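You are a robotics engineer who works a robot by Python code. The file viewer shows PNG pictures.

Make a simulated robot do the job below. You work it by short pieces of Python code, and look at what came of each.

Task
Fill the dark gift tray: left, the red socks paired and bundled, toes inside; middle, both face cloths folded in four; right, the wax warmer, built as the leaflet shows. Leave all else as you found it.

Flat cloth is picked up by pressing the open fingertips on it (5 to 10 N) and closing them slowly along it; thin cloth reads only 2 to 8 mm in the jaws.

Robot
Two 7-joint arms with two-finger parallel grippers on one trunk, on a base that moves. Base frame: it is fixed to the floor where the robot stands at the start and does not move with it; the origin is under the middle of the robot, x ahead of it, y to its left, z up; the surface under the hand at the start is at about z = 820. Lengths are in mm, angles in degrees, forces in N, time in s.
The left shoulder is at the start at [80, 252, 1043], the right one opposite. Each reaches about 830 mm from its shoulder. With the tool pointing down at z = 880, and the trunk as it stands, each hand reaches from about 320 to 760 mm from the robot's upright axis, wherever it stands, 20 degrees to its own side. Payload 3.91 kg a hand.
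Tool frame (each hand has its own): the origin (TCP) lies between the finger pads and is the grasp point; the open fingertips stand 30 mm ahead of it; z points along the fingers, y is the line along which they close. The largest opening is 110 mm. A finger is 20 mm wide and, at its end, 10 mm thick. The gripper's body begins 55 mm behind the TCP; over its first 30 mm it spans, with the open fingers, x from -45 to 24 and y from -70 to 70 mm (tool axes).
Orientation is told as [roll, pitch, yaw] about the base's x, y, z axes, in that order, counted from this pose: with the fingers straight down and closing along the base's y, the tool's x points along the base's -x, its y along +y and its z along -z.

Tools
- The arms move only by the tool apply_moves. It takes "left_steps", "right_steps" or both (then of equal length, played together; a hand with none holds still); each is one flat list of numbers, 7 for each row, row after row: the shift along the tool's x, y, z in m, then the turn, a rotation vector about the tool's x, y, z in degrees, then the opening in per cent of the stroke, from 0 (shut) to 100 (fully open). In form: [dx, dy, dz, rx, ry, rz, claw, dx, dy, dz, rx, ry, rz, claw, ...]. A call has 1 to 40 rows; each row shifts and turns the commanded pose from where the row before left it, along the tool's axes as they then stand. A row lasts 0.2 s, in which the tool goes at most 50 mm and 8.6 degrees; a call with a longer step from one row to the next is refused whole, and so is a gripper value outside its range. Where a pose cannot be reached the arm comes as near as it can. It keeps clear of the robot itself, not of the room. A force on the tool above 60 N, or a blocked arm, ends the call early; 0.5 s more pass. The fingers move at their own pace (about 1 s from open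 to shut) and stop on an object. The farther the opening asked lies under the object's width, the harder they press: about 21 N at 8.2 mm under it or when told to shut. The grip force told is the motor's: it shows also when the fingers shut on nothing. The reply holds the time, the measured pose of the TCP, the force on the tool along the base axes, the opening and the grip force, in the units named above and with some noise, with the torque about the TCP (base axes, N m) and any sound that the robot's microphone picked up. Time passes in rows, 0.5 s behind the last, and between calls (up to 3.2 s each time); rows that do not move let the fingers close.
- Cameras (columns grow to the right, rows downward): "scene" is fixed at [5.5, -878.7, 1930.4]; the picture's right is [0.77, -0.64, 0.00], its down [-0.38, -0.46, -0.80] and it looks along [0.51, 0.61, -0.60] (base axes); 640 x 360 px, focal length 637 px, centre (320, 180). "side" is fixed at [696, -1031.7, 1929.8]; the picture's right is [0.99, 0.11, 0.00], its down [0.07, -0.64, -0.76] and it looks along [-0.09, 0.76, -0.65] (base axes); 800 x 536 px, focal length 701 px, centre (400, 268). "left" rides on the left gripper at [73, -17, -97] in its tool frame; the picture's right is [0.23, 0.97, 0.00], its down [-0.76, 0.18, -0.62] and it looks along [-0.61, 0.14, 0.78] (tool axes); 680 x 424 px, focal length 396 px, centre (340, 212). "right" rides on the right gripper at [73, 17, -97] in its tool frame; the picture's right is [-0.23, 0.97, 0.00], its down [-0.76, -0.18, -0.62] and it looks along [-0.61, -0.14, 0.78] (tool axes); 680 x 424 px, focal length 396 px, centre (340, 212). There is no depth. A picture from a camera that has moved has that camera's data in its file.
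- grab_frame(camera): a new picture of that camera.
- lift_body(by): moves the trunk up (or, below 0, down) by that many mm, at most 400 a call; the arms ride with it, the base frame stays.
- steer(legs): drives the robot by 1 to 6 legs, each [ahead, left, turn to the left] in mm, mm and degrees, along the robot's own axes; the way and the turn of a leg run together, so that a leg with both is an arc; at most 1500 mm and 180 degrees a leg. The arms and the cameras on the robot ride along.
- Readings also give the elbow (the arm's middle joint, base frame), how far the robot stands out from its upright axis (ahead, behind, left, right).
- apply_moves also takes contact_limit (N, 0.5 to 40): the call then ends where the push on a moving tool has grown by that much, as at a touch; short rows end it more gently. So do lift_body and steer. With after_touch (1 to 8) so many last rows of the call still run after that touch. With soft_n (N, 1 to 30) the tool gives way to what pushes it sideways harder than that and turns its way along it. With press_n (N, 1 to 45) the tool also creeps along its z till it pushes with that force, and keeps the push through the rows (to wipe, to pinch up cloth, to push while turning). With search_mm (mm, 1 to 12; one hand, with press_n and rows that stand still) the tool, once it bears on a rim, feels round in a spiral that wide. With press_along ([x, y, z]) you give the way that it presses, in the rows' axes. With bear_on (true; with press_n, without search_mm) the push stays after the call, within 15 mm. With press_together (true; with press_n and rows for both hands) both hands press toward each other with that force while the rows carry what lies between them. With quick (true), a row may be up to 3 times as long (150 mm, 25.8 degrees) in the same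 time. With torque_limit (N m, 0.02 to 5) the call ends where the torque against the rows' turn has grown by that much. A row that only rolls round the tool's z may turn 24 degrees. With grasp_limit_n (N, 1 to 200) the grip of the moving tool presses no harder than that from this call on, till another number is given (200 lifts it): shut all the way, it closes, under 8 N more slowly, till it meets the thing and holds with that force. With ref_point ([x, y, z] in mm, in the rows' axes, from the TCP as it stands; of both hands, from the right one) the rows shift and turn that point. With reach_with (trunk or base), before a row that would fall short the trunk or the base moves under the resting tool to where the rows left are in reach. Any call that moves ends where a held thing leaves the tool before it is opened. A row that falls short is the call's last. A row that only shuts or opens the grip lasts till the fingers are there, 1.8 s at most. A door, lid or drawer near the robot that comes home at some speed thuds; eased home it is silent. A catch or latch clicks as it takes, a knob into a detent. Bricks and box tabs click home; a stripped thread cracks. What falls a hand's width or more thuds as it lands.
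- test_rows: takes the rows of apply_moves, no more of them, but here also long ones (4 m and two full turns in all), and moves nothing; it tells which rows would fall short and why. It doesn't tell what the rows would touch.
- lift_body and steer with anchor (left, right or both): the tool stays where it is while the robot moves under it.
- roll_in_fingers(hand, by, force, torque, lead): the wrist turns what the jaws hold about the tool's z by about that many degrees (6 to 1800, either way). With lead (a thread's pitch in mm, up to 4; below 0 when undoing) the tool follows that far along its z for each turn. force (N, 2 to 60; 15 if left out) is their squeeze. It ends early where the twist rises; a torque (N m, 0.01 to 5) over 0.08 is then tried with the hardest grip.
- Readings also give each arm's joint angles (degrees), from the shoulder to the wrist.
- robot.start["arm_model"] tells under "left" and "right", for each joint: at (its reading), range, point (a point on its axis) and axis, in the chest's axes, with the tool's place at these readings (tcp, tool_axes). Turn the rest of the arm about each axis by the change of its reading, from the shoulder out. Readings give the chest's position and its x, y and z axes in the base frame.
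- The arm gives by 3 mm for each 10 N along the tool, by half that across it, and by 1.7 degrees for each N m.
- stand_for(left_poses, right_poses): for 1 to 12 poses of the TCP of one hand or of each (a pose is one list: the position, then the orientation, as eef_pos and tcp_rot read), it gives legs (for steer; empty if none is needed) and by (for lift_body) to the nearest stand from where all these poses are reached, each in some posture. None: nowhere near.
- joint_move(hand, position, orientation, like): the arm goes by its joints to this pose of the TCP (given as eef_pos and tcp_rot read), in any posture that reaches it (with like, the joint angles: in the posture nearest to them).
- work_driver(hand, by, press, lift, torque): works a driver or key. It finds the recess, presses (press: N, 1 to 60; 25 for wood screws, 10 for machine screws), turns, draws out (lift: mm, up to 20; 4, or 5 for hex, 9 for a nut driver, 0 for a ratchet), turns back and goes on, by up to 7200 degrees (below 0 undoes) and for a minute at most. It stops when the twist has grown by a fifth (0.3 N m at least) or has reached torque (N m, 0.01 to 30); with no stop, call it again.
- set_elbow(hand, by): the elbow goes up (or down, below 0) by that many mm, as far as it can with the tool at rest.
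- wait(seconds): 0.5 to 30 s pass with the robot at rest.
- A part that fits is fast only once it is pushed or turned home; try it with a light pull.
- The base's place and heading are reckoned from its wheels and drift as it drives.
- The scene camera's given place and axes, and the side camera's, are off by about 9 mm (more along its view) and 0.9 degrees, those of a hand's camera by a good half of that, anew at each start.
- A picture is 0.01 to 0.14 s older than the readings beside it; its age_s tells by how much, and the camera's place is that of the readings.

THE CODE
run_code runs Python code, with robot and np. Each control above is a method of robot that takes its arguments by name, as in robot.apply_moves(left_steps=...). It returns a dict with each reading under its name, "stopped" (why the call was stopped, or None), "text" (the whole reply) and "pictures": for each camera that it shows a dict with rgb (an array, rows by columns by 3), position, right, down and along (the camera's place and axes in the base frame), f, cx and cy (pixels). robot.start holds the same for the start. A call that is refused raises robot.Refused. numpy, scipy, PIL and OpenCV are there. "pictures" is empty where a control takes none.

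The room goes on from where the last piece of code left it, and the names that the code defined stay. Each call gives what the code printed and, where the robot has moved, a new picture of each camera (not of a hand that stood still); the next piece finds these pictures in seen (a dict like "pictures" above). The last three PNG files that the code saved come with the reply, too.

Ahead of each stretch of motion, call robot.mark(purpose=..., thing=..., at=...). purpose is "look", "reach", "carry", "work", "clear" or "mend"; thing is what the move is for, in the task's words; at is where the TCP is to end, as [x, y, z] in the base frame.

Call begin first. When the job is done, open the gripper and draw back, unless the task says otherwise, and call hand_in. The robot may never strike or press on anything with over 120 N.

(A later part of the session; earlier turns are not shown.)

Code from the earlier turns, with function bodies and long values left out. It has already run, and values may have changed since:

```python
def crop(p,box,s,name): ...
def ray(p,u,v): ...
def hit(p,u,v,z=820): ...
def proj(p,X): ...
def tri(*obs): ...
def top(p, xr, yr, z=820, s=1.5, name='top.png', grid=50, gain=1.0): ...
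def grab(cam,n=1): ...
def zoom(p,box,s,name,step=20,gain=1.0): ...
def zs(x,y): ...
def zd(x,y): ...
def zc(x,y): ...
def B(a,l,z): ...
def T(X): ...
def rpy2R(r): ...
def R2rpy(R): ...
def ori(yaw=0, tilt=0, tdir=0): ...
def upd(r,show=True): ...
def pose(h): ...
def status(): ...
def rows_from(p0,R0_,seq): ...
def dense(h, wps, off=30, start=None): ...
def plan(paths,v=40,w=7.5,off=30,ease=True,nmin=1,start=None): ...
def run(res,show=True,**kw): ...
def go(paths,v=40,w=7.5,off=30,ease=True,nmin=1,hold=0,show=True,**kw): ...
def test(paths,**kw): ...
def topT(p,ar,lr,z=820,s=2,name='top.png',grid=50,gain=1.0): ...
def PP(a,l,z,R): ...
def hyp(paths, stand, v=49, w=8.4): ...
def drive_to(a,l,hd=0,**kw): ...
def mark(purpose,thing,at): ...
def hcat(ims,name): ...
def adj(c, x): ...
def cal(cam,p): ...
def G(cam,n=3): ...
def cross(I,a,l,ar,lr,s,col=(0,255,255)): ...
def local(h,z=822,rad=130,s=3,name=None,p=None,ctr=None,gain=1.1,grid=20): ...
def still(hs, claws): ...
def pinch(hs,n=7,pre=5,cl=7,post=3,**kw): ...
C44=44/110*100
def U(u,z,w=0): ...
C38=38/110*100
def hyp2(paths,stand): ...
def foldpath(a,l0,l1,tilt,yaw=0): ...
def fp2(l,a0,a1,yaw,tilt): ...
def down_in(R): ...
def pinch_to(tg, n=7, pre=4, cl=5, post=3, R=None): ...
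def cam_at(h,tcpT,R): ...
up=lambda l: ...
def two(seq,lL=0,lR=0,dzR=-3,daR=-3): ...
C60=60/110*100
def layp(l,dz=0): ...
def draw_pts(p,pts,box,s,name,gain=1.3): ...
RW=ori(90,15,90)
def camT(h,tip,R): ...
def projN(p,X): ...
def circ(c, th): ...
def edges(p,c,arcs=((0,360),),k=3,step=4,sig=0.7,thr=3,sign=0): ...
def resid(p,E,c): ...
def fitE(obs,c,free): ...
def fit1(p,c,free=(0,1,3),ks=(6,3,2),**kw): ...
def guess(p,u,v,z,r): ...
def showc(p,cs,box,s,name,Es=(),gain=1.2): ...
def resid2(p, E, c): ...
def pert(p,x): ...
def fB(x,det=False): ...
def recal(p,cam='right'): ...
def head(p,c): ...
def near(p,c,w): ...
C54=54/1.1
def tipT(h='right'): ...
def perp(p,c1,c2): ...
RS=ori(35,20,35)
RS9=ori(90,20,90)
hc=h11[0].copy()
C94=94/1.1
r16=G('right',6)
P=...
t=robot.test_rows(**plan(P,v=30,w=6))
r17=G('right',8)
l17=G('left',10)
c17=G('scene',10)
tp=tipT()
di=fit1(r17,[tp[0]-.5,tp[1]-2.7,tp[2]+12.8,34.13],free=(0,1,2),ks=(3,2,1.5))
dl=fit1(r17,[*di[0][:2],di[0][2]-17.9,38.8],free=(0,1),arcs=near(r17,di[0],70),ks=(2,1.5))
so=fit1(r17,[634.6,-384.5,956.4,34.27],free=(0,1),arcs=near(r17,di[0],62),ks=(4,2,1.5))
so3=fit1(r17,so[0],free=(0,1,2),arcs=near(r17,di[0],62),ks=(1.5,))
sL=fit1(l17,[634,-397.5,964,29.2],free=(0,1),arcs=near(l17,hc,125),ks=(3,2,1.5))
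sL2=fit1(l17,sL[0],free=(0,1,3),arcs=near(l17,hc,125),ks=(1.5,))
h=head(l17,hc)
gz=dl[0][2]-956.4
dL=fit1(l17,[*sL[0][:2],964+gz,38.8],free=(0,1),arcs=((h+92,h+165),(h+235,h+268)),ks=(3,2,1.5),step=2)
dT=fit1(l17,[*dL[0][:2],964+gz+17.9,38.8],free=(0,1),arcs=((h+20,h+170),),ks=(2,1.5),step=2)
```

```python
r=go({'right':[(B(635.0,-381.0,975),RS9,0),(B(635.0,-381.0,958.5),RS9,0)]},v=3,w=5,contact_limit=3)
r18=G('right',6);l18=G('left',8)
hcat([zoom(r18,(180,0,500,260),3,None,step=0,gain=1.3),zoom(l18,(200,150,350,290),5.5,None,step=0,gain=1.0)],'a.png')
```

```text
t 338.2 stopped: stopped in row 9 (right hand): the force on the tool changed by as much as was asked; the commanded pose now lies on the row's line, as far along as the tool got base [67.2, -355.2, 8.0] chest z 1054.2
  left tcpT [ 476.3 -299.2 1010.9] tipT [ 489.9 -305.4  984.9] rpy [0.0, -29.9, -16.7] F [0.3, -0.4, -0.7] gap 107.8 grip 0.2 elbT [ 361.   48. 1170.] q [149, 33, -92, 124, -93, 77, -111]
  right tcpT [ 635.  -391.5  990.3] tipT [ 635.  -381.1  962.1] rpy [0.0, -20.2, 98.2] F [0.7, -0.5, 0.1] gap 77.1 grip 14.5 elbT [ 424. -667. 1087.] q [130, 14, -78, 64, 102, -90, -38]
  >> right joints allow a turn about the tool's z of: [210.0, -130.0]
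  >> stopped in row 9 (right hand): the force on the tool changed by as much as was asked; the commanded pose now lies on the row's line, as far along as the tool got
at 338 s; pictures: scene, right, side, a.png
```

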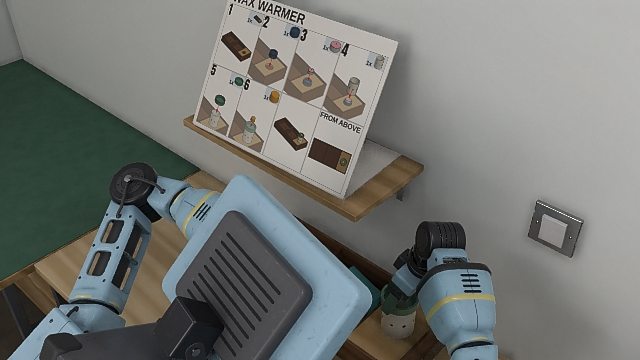

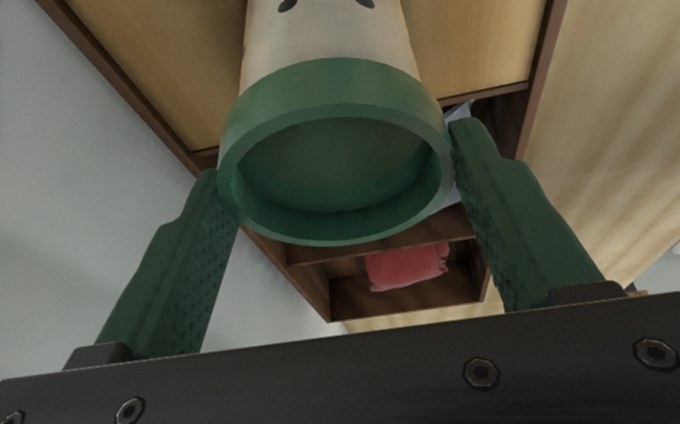

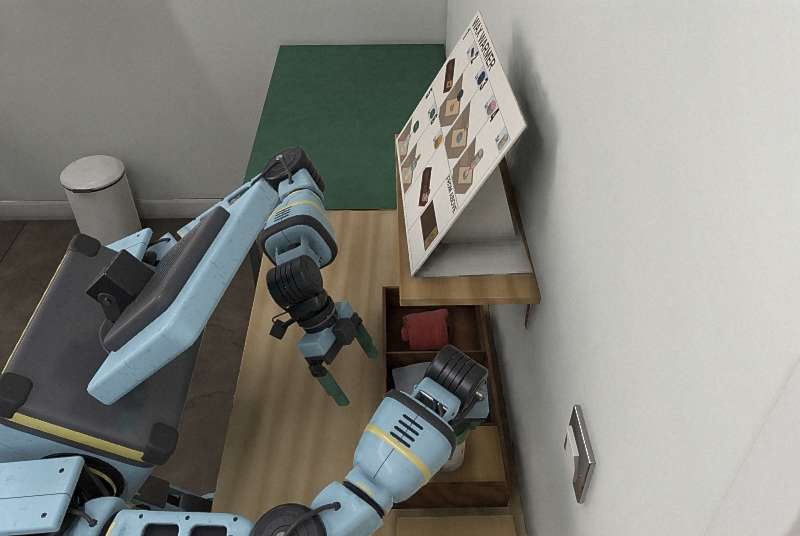

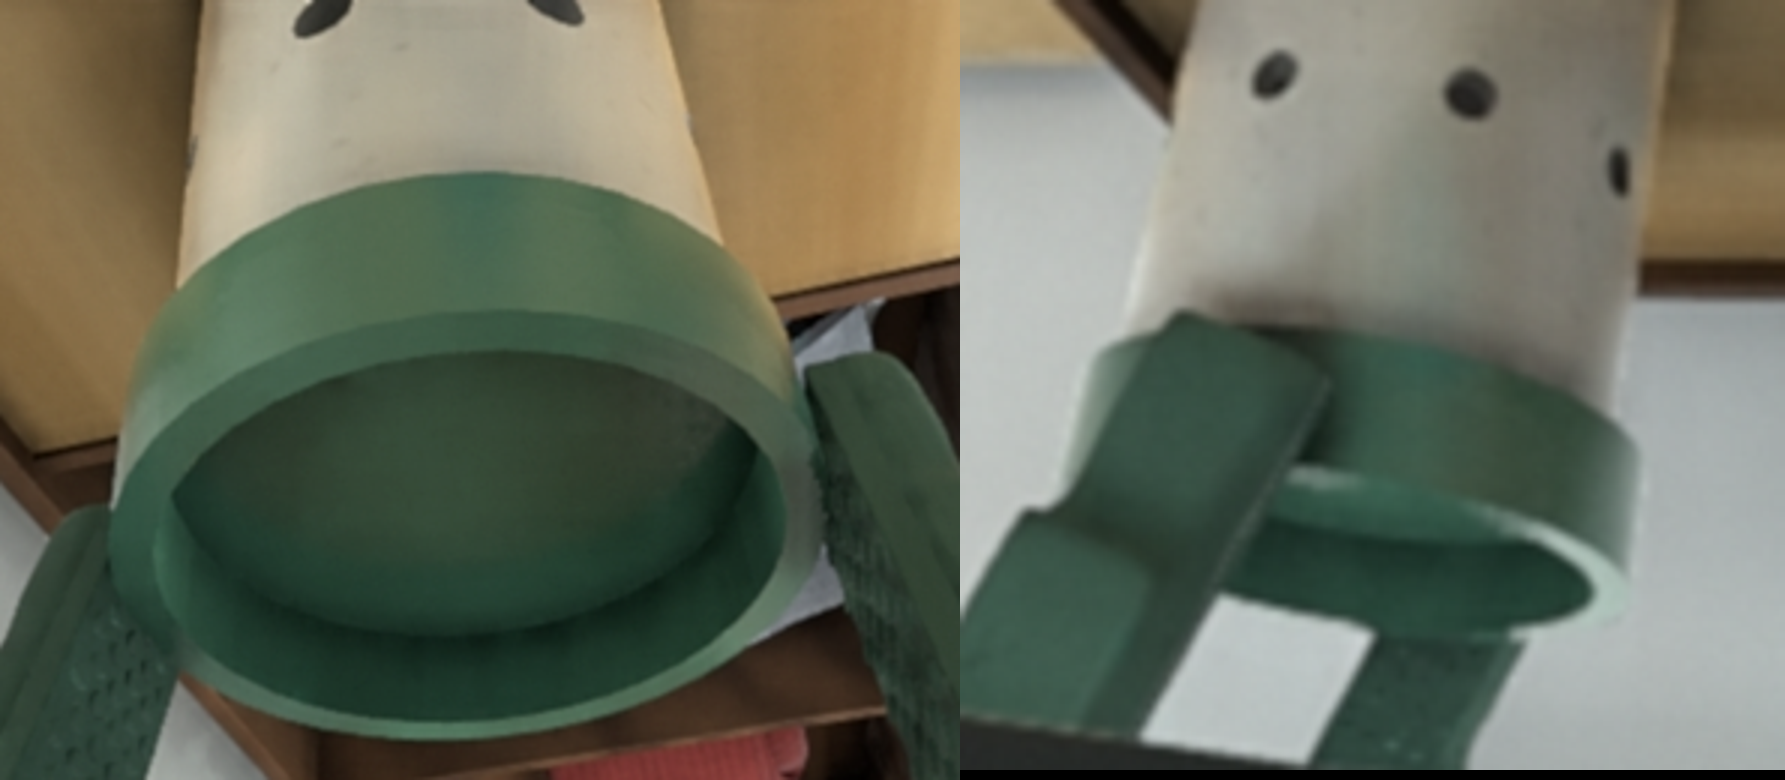

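```python
mark('clear','wax warmer: green dish',B(635,-455,1010))
go({'right':[(B(635,-381.2,962.5),RS9,C94)]},v=3,w=5,hold=1,show=False)
P={'right':[(B(635,-398,978),RS9,C94),(B(633,-448,982),RS9,C94),(B(608,-560,935),ori(90,17,90),C60),(B(587,-634,868),RW,C44)]}
t=robot.test_rows(**plan(P,v=34,w=6.5));print(t['text'])
mark('reach','wax warmer: orange wax',B(586,-642,868))
go(P,v=34,w=6.5)
r19=G('right',8);l19=G('left',10)
w=fit1(r19,[586,-636,848.5,13.9],free=(0,1,3),ks=(8,3,1.5));print('wax',w[0].round(2),w[2])
wb=fit1(r19,[*w[0][:2],828,w[0][3]],free=(2,),arcs=near(r19,w[0],55),ks=(5,2));print('base',wb[0].round(2))
hcat([showc(r19,[w[0],wb[0]],(220,30,460,230),4,None),zoom(l19,(210,100,350,290),4.2,None,step=0,gain=1.0)],'a.png')
```

```text
every row is in reach
t 342.7 stopped: None base [67.2, -355.2, 8.0] chest z 1055.0
  left tcpT [ 476.3 -299.2 1011. ] tipT [ 489.9 -305.4  985. ] rpy [0.0, -29.9, -16.7] F [0.0, -0.5, -0.7] gap 107.8 grip 0.1 elbT [ 361.   48. 1171.] q [149, 33, -92, 124, -93, 76, -111]
  right tcpT [ 585.2 -641.7  897.3] tipT [ 585.1 -633.9  868.3] rpy [0.3, -15.0, 97.6] F [0.9, -0.3, 0.2] gap 42.9 grip 0.0 elbT [ 328. -855. 1033.] q [119, 51, -77, 90, 99, -90, -51]
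  >> right joints allow a turn about the tool's z of: [220.0, -120.0]
wax [ 589.52 -639.49  848.5    14.24] 0.19774671697047252
base [ 589.52 -639.49  827.24   14.24]
at 343 s; pictures: scene, right, side, a.png
```

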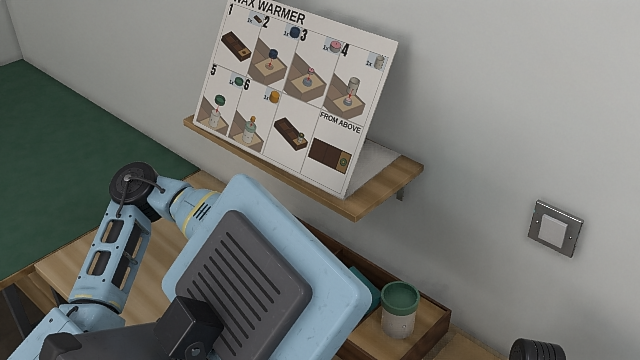

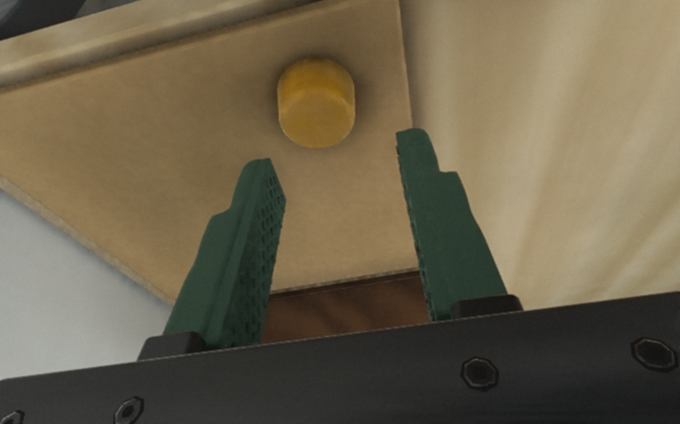

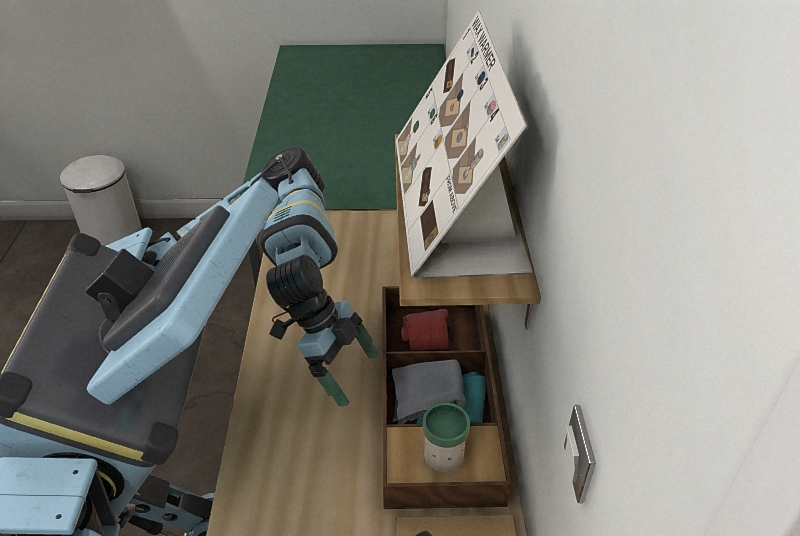

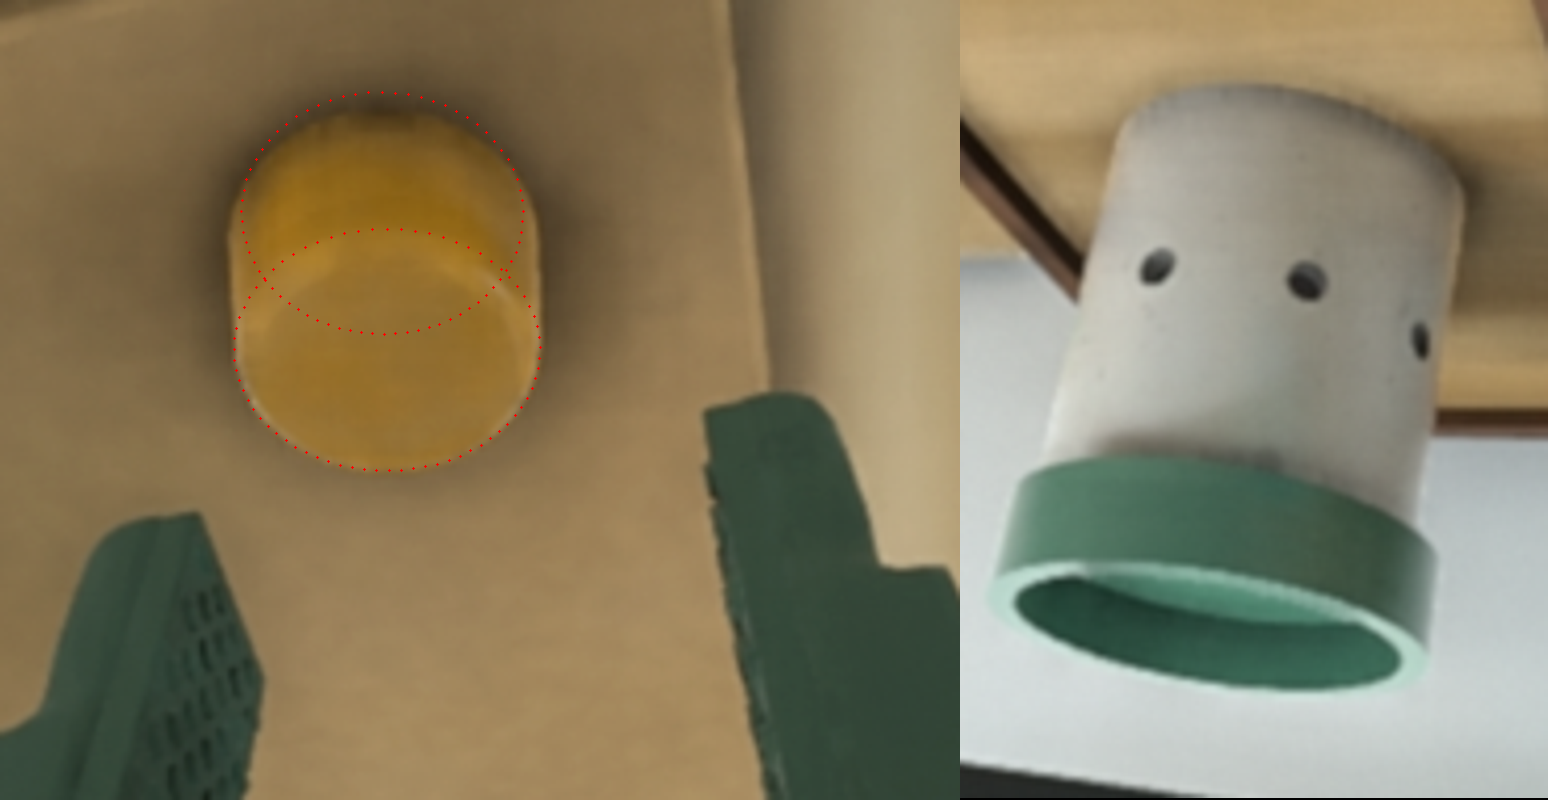

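```python
go({'right':[(B(589.5,-637,850),RW,C44),(B(590,-637.6,837),RW,C44)]},v=12,w=5,show=False)
run(still(['right'],{'right':[0]}),grasp_limit_n=8)
r20=G('right',6)
w=fit1(r20,[589.5,-639,848.5,14.2],free=(0,1),arcs=((10,170),),ks=(5,2,1.5));print('wax',w[0].round(2),w[2],'rel',(w[0][:3]-tipT()).round(2))
showc(r20,[w[0]],(220,60,460,260),4,'a.png',gain=1.4)
```

```text
t 345.3 stopped: None base [67.2, -355.2, 8.0] chest z 1055.0
  left tcpT [ 476.3 -299.2 1010.9] tipT [ 489.9 -305.4  984.9] rpy [0.0, -29.9, -16.7] F [0.2, -0.4, -0.7] gap 107.8 grip 0.0 elbT [ 361.   48. 1171.] q [149, 33, -92, 124, -93, 76, -111]
  right tcpT [ 590.2 -644.8  865.9] tipT [ 590.2 -637.   836.9] rpy [-0.1, -15.1, 98.1] F [0.8, -0.9, 0.4] gap 28.8 grip 8.2 elbT [ 327. -855. 1023.] q [117, 51, -79, 89, 98, -86, -53]
  >> right joints allow a turn about the tool's z of: [220.0, -120.0]
wax [ 589.33 -641.24  848.5    14.2 ] 0.3235129464539516 rel [-0.91 -4.24 11.56]
at 345 s; pictures: scene, right, side, a.png
```

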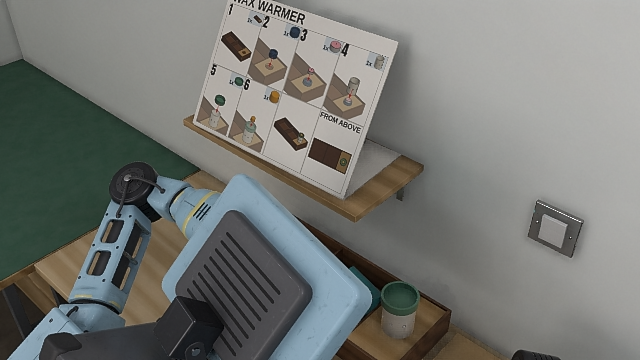

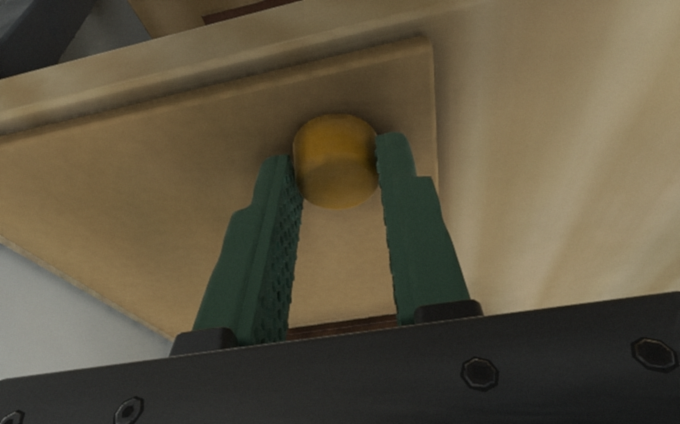

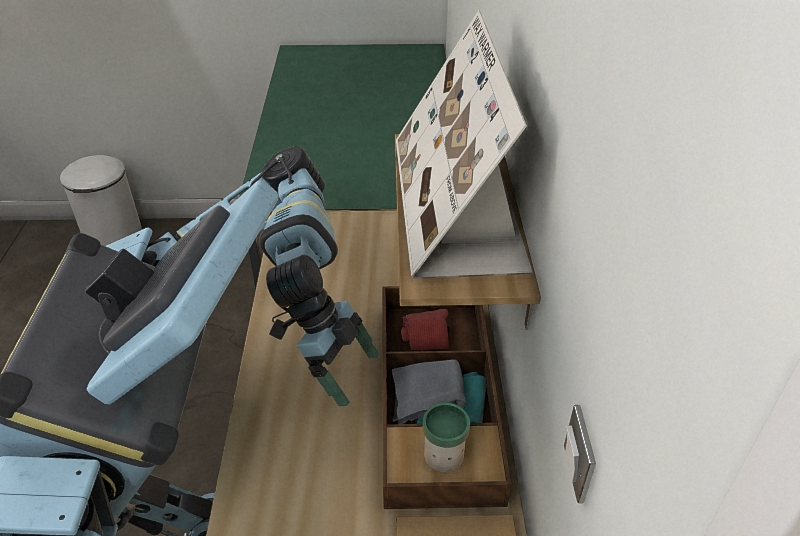

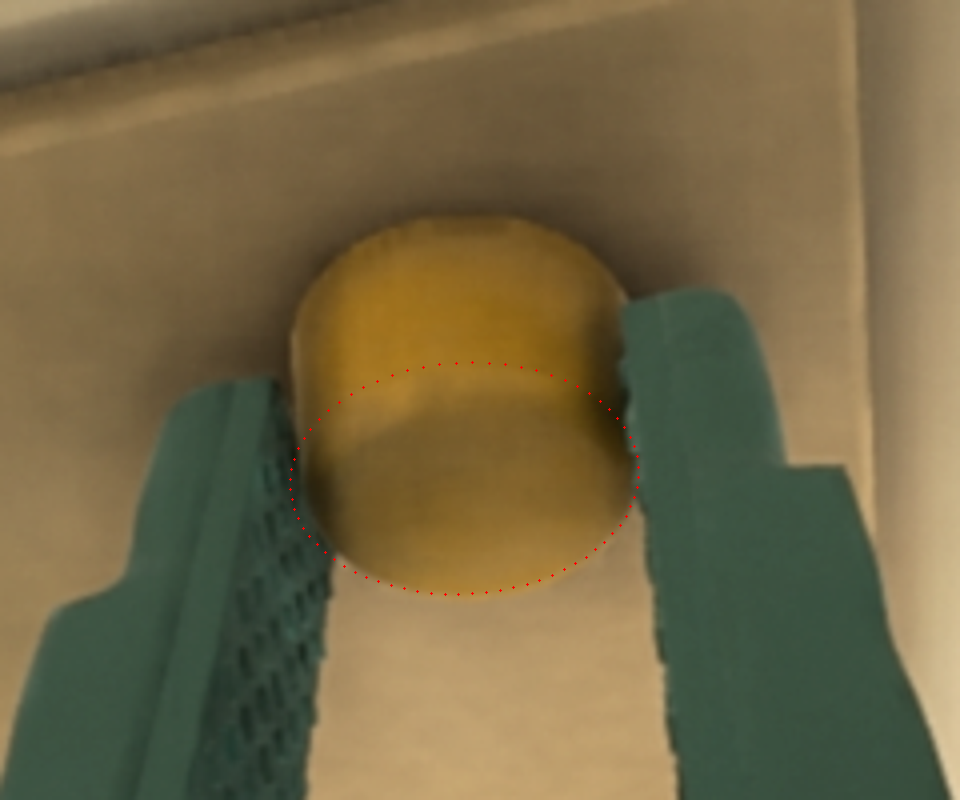

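```python
P={'right':[(B(591,-634,868),RW,0),(B(605,-570,955),RW,0),(B(626,-460,1000),RW,0),(B(635.3,-388,999),RW,0),(B(635.3,-381.3,984),RW,0)]}
t=robot.test_rows(**plan(P,v=32,w=6));print(t['text'])
mark('carry','wax warmer: orange wax',B(635.3,-389,1000))
go(P,v=32,w=6)
r21=G('right',6);l21=G('left',6)
tp=tipT();dd=fit1(r21,[634.5,-383.8,974.8,38.8],free=(0,1),arcs=near(r21,[634.5,-383.8],70),ks=(5,2));print('dish',dd[0].round(2),dd[2],'wax',(tp+[-.8,-2.5,-9]).round(1))
hcat([showc(r21,[dd[0]],(180,40,500,300),3,None,gain=1.3),zoom(l21,(200,150,350,290),5.5,None,step=0,gain=1.0)],'a.png')
```

```text
every row is in reach
t 348.3 stopped: None base [67.2, -355.2, 8.0] chest z 1054.6
  left tcpT [ 476.5 -299.3 1010.9] tipT [ 490.1 -305.6  984.9] rpy [0.0, -29.9, -16.7] F [0.2, -0.5, -0.7] gap 107.8 grip 0.1 elbT [ 361.   47. 1171.] q [149, 33, -92, 124, -93, 76, -111]
  right tcpT [ 635.7 -389.8 1012.3] tipT [ 635.7 -382.   983.3] rpy [0.0, -15.0, 98.1] F [0.6, -0.4, 0.0] gap 28.8 grip 8.0 elbT [ 424. -644. 1104.] q [133, 10, -77, 59, 100, -96, -38]
  >> right joints allow a turn about the tool's z of: [210.0, -130.0]
dish [ 634.47 -383.69  974.8    38.8 ] 0.1940990902065507 wax [ 634.9 -384.5  974.3]
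at 348 s; pictures: scene, right, side, a.png
```

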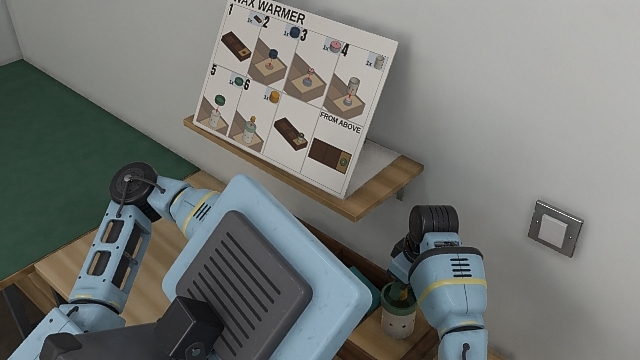

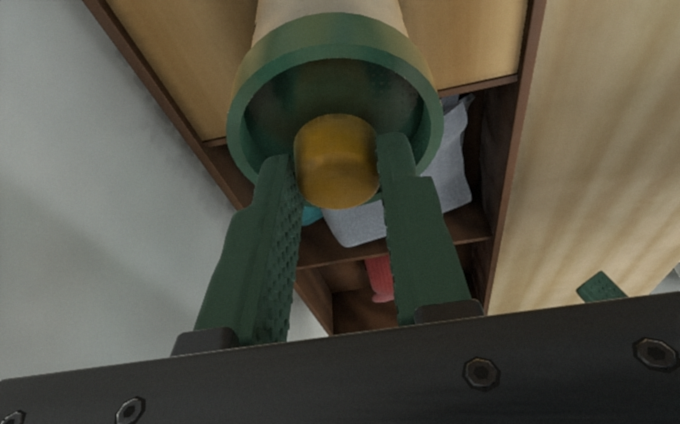

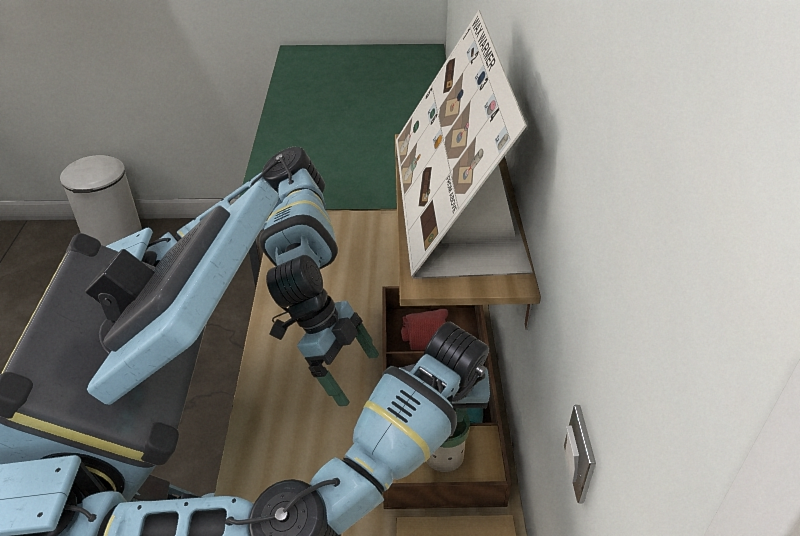

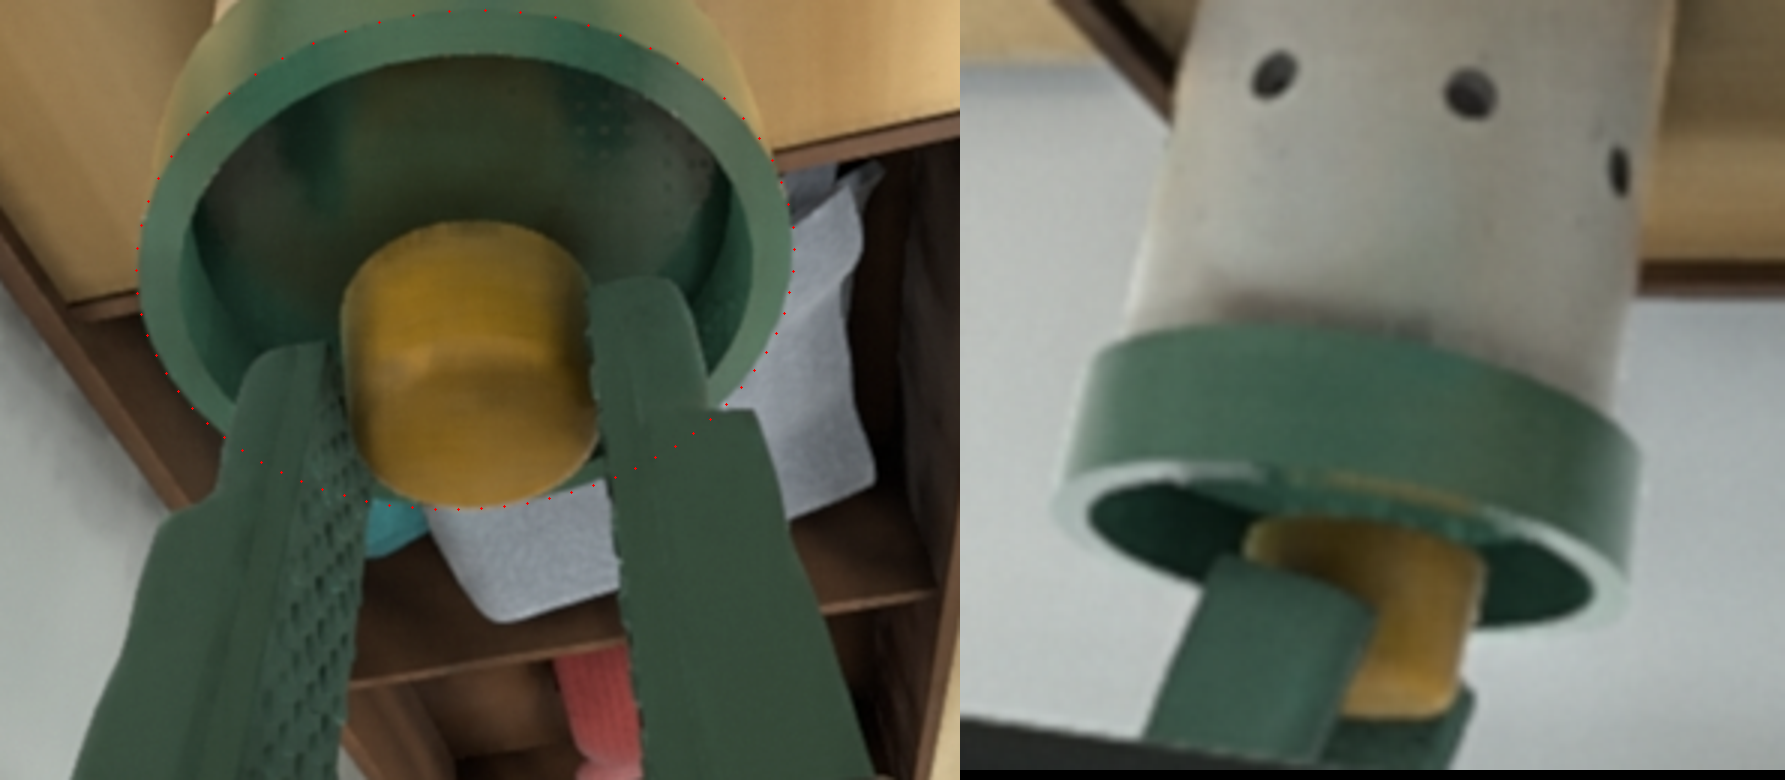

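```python
r=go({'right':[(B(635.3,-381.7,979),RW,0),(B(635.3,-381.7,967),RW,0)]},v=3,w=5,contact_limit=2)
```

```text
t 350.2 stopped: stopped in row 7 (right hand): the force on the tool changed by as much as was asked; the commanded pose now lies on the row's line, as far along as the tool got base [67.2, -355.2, 8.0] chest z 1054.2
  left tcpT [ 476.3 -299.2 1011. ] tipT [ 489.9 -305.4  985. ] rpy [0.0, -29.9, -16.7] F [0.0, -0.5, -1.2] gap 107.8 grip 0.0 elbT [ 361.   48. 1171.] q [149, 33, -92, 124, -93, 76, -111]
  right tcpT [ 635.5 -388.9 1000.5] tipT [ 635.4 -381.2  971.5] rpy [0.0, -15.0, 98.1] F [0.7, -0.5, 0.6] gap 28.8 grip 8.0 elbT [ 424. -647. 1101.] q [132, 11, -79, 60, 101, -94, -38]
  >> right joints allow a turn about the tool's z of: [210.0, -130.0]
  >> stopped in row 7 (right hand): the force on the tool changed by as much as was asked; the commanded pose now lies on the row's line, as far along as the tool got
at 350 s; pictures: scene, right, side
```

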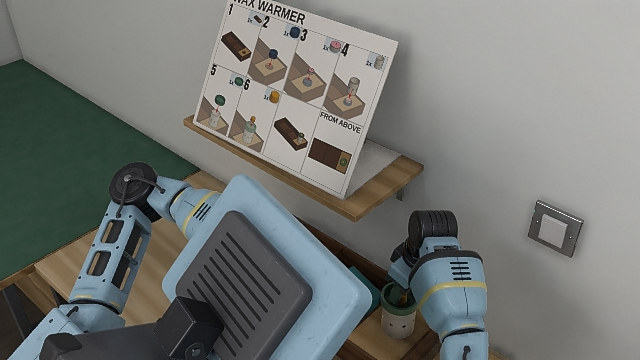

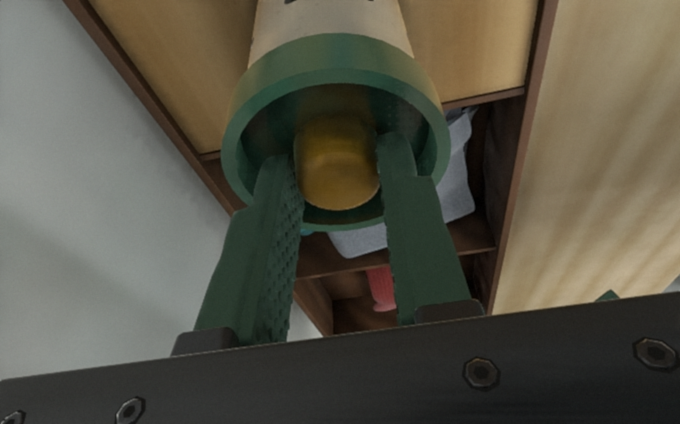

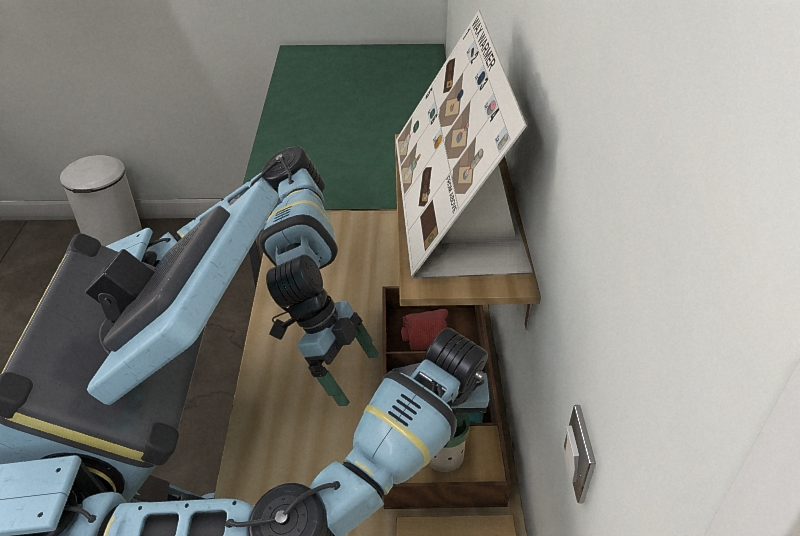

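```python
mark('clear','wax warmer: orange wax',B(470,-590,1025))
go({'right':[(B(635.4,-381.3,972.2),RW,C38)]},v=3,w=5,hold=1,show=False)
P={'right':[(B(635.3,-386,996),RW,C38),(B(622,-430,1008),RW,C54),(B(550,-520,1005),ori(65,15,65),75),(B(475,-585,995),ori(35,15,35),100)]}
t=robot.test_rows(**plan(P,v=32,w=6.5));print(t['text'])
go(P,v=32,w=6.5)
r22=G('right',8);l22=G('left',8);s22=G('side',12);c22=G('scene',12)
zoom(s22,(370,280,530,520),5,'a.png',step=0,gain=1.6)
zoom(l22,(160,0,680,290),3,'b.png',step=0,gain=1.1)
zoom(r22,(200,0,680,340),3,'c.png',step=0,gain=1.4)
```

```text
every row is in reach
t 354.2 stopped: None base [67.2, -355.2, 8.0] chest z 1054.5
  left tcpT [ 476.3 -299.1 1010.9] tipT [ 489.9 -305.3  984.9] rpy [0.0, -29.9, -16.7] F [0.2, -0.2, -0.9] gap 107.8 grip 0.0 elbT [ 361.   48. 1171.] q [149, 33, -92, 124, -93, 76, -111]
  right tcpT [ 468.5 -590.3 1024.9] tipT [ 475.  -585.9  996. ] rpy [-0.2, -15.3, 43.3] F [0.1, -0.5, 0.5] gap 110.1 grip 0.1 elbT [ 294. -878. 1105.] q [139, 57, -77, 121, 103, -95, 31]
  >> right joints allow a turn about the tool's z of: [140.0, -200.0]
at 354 s; pictures: scene, right, side, a.png, b.png, c.png
```

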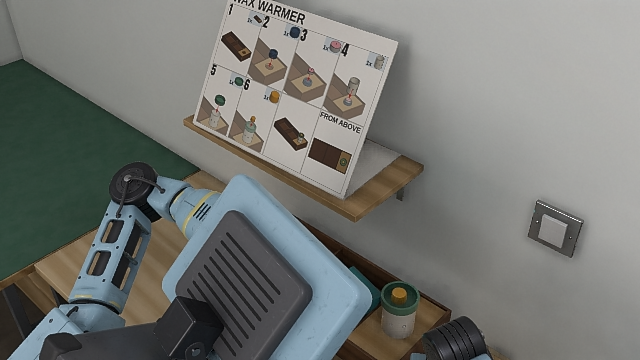

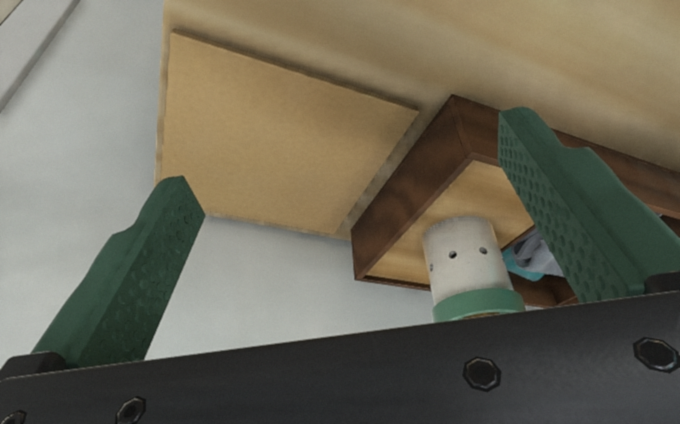

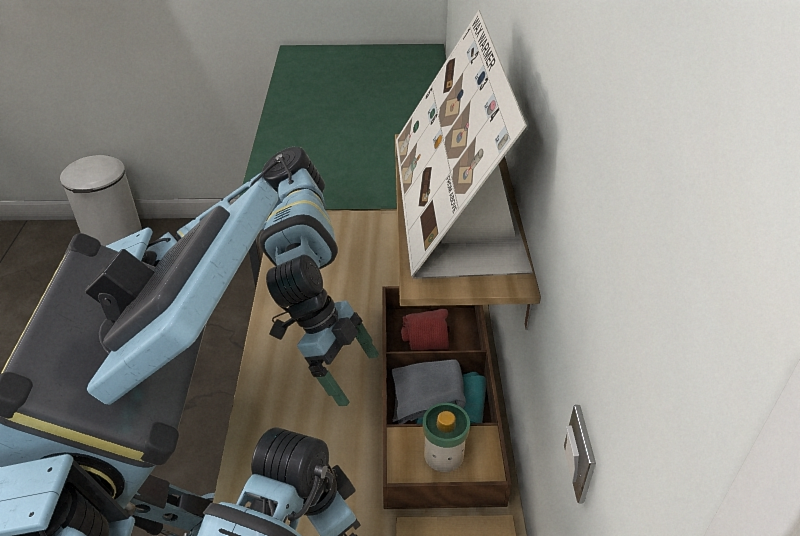

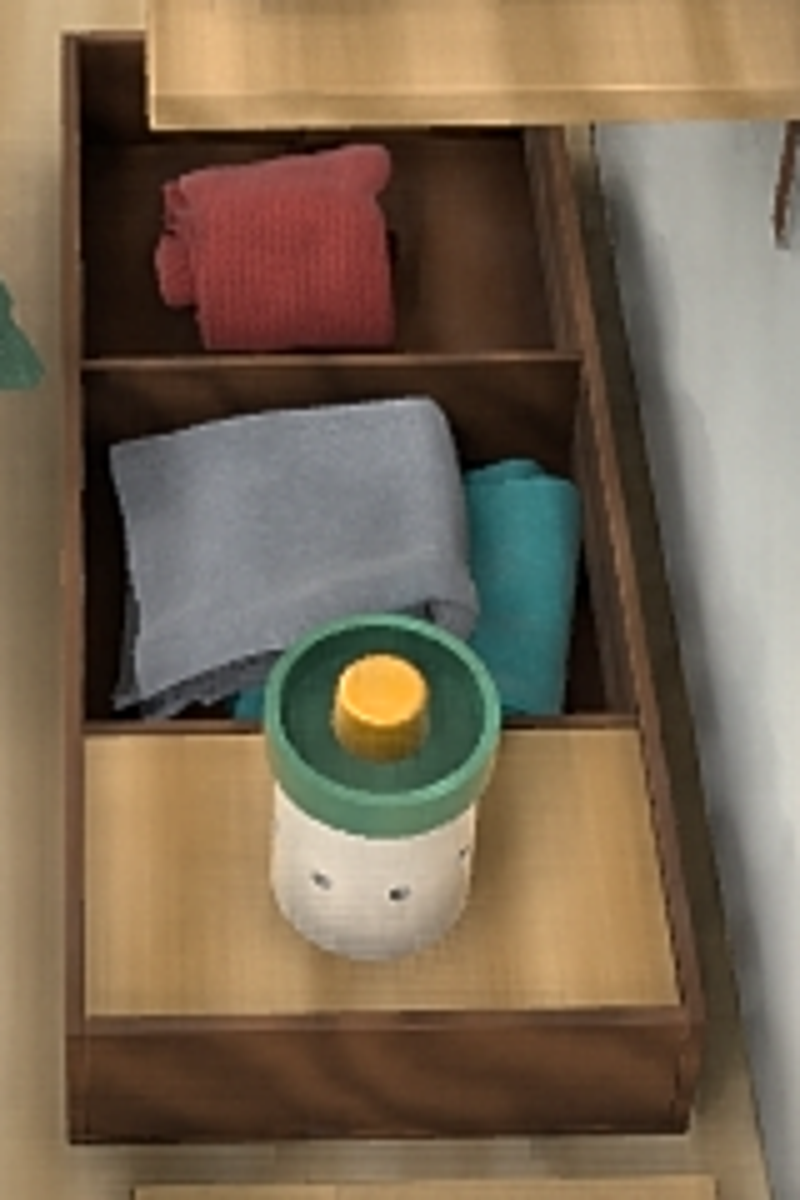

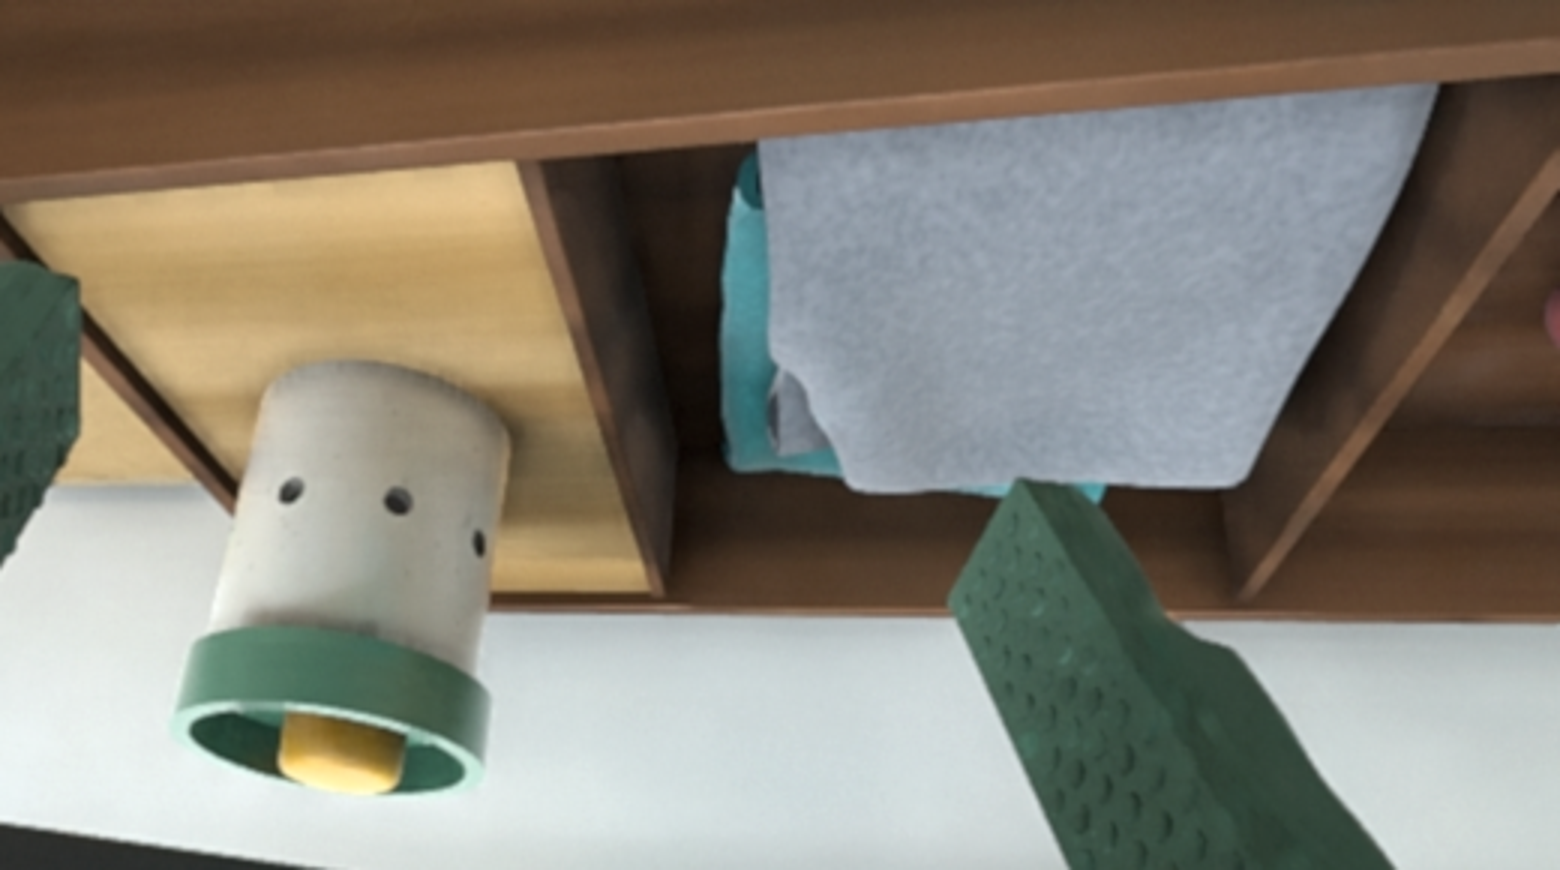

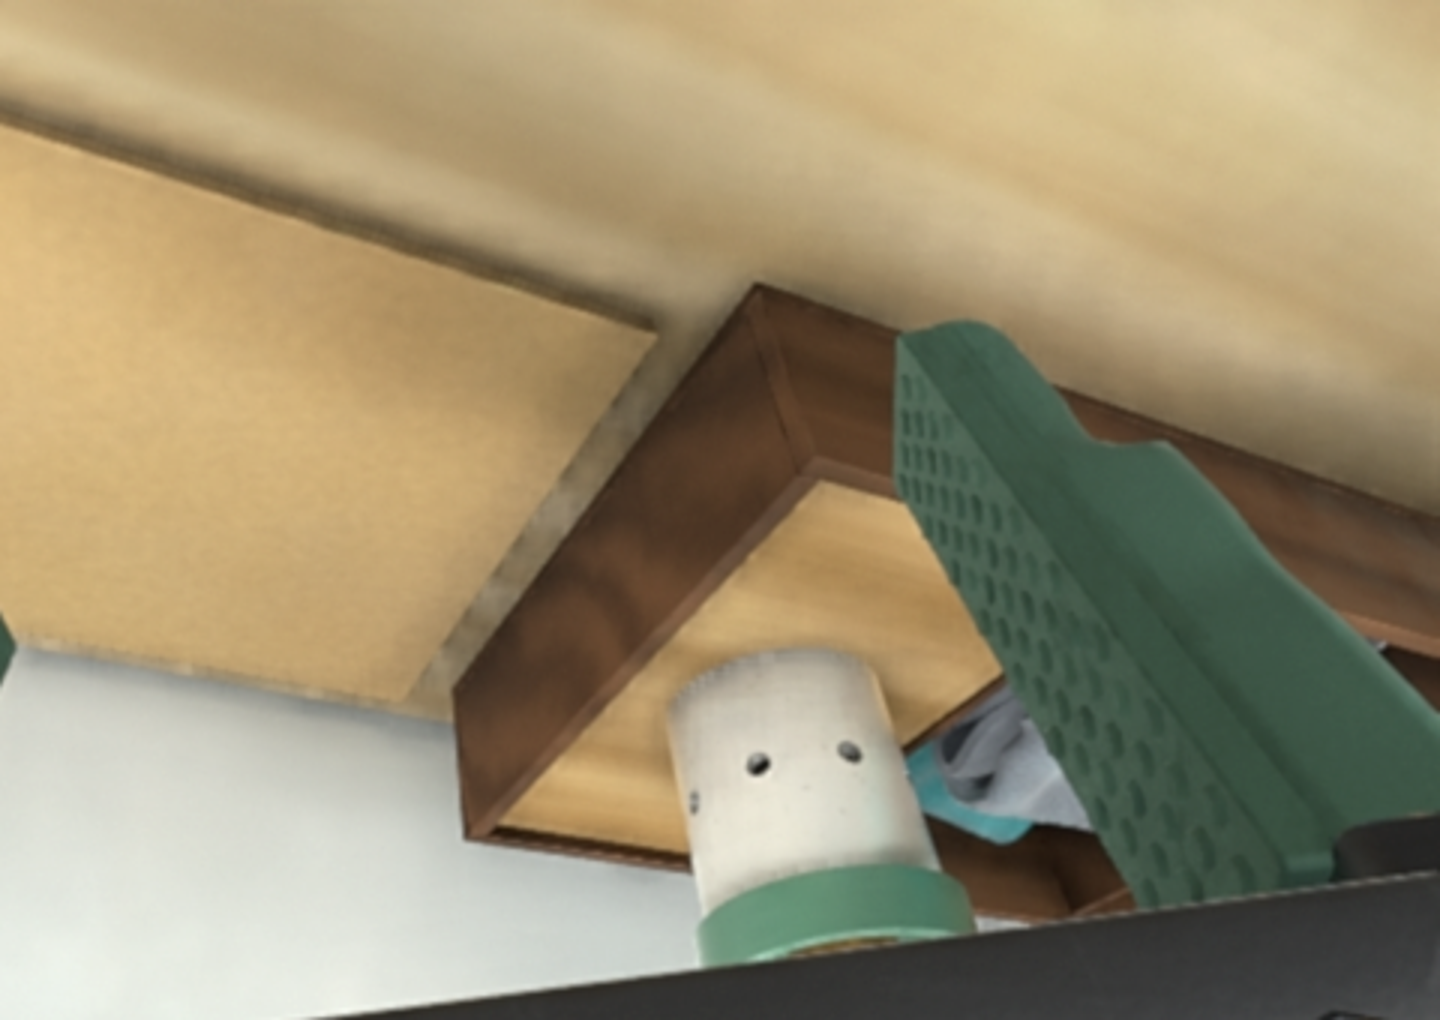

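```python
d=fit1(l22,[634.2,-397.9,982,38.8],free=(2,),arcs=near(l22,hc,70),ks=(3,2,1.5),sign=0);print('dish top (seated = 982, on the rim = 987):',d[0].round(1),d[2])
d2=fit1(l22,[634.2,-397.9,964,38.8],free=(2,),arcs=near(l22,hc,60),ks=(4,2,1.5));print('dish lower edge (seated = 964):',d2[0].round(1),d2[2])
s0=robot.start['pictures']['side']
hcat([zoom(s0,(370,270,540,536),3.6,None,step=20,gain=1.4),zoom(s22,(370,270,540,536),3.6,None,step=20,gain=1.4)],'a.png')
hcat([zoom(s0,(0,0,800,536),1.1,None,step=0),zoom(s22,(0,0,800,536),1.1,None,step=0)],'b.png')
```

```text
dish top (seated = 982, on the rim = 987): [ 634.2 -397.9  981.3   38.8] 0.2000526600045687
dish lower edge (seated = 964): [ 634.2 -397.9  963.6   38.8] 0.14264478019281318
at 354 s; pictures: a.png, b.png
```

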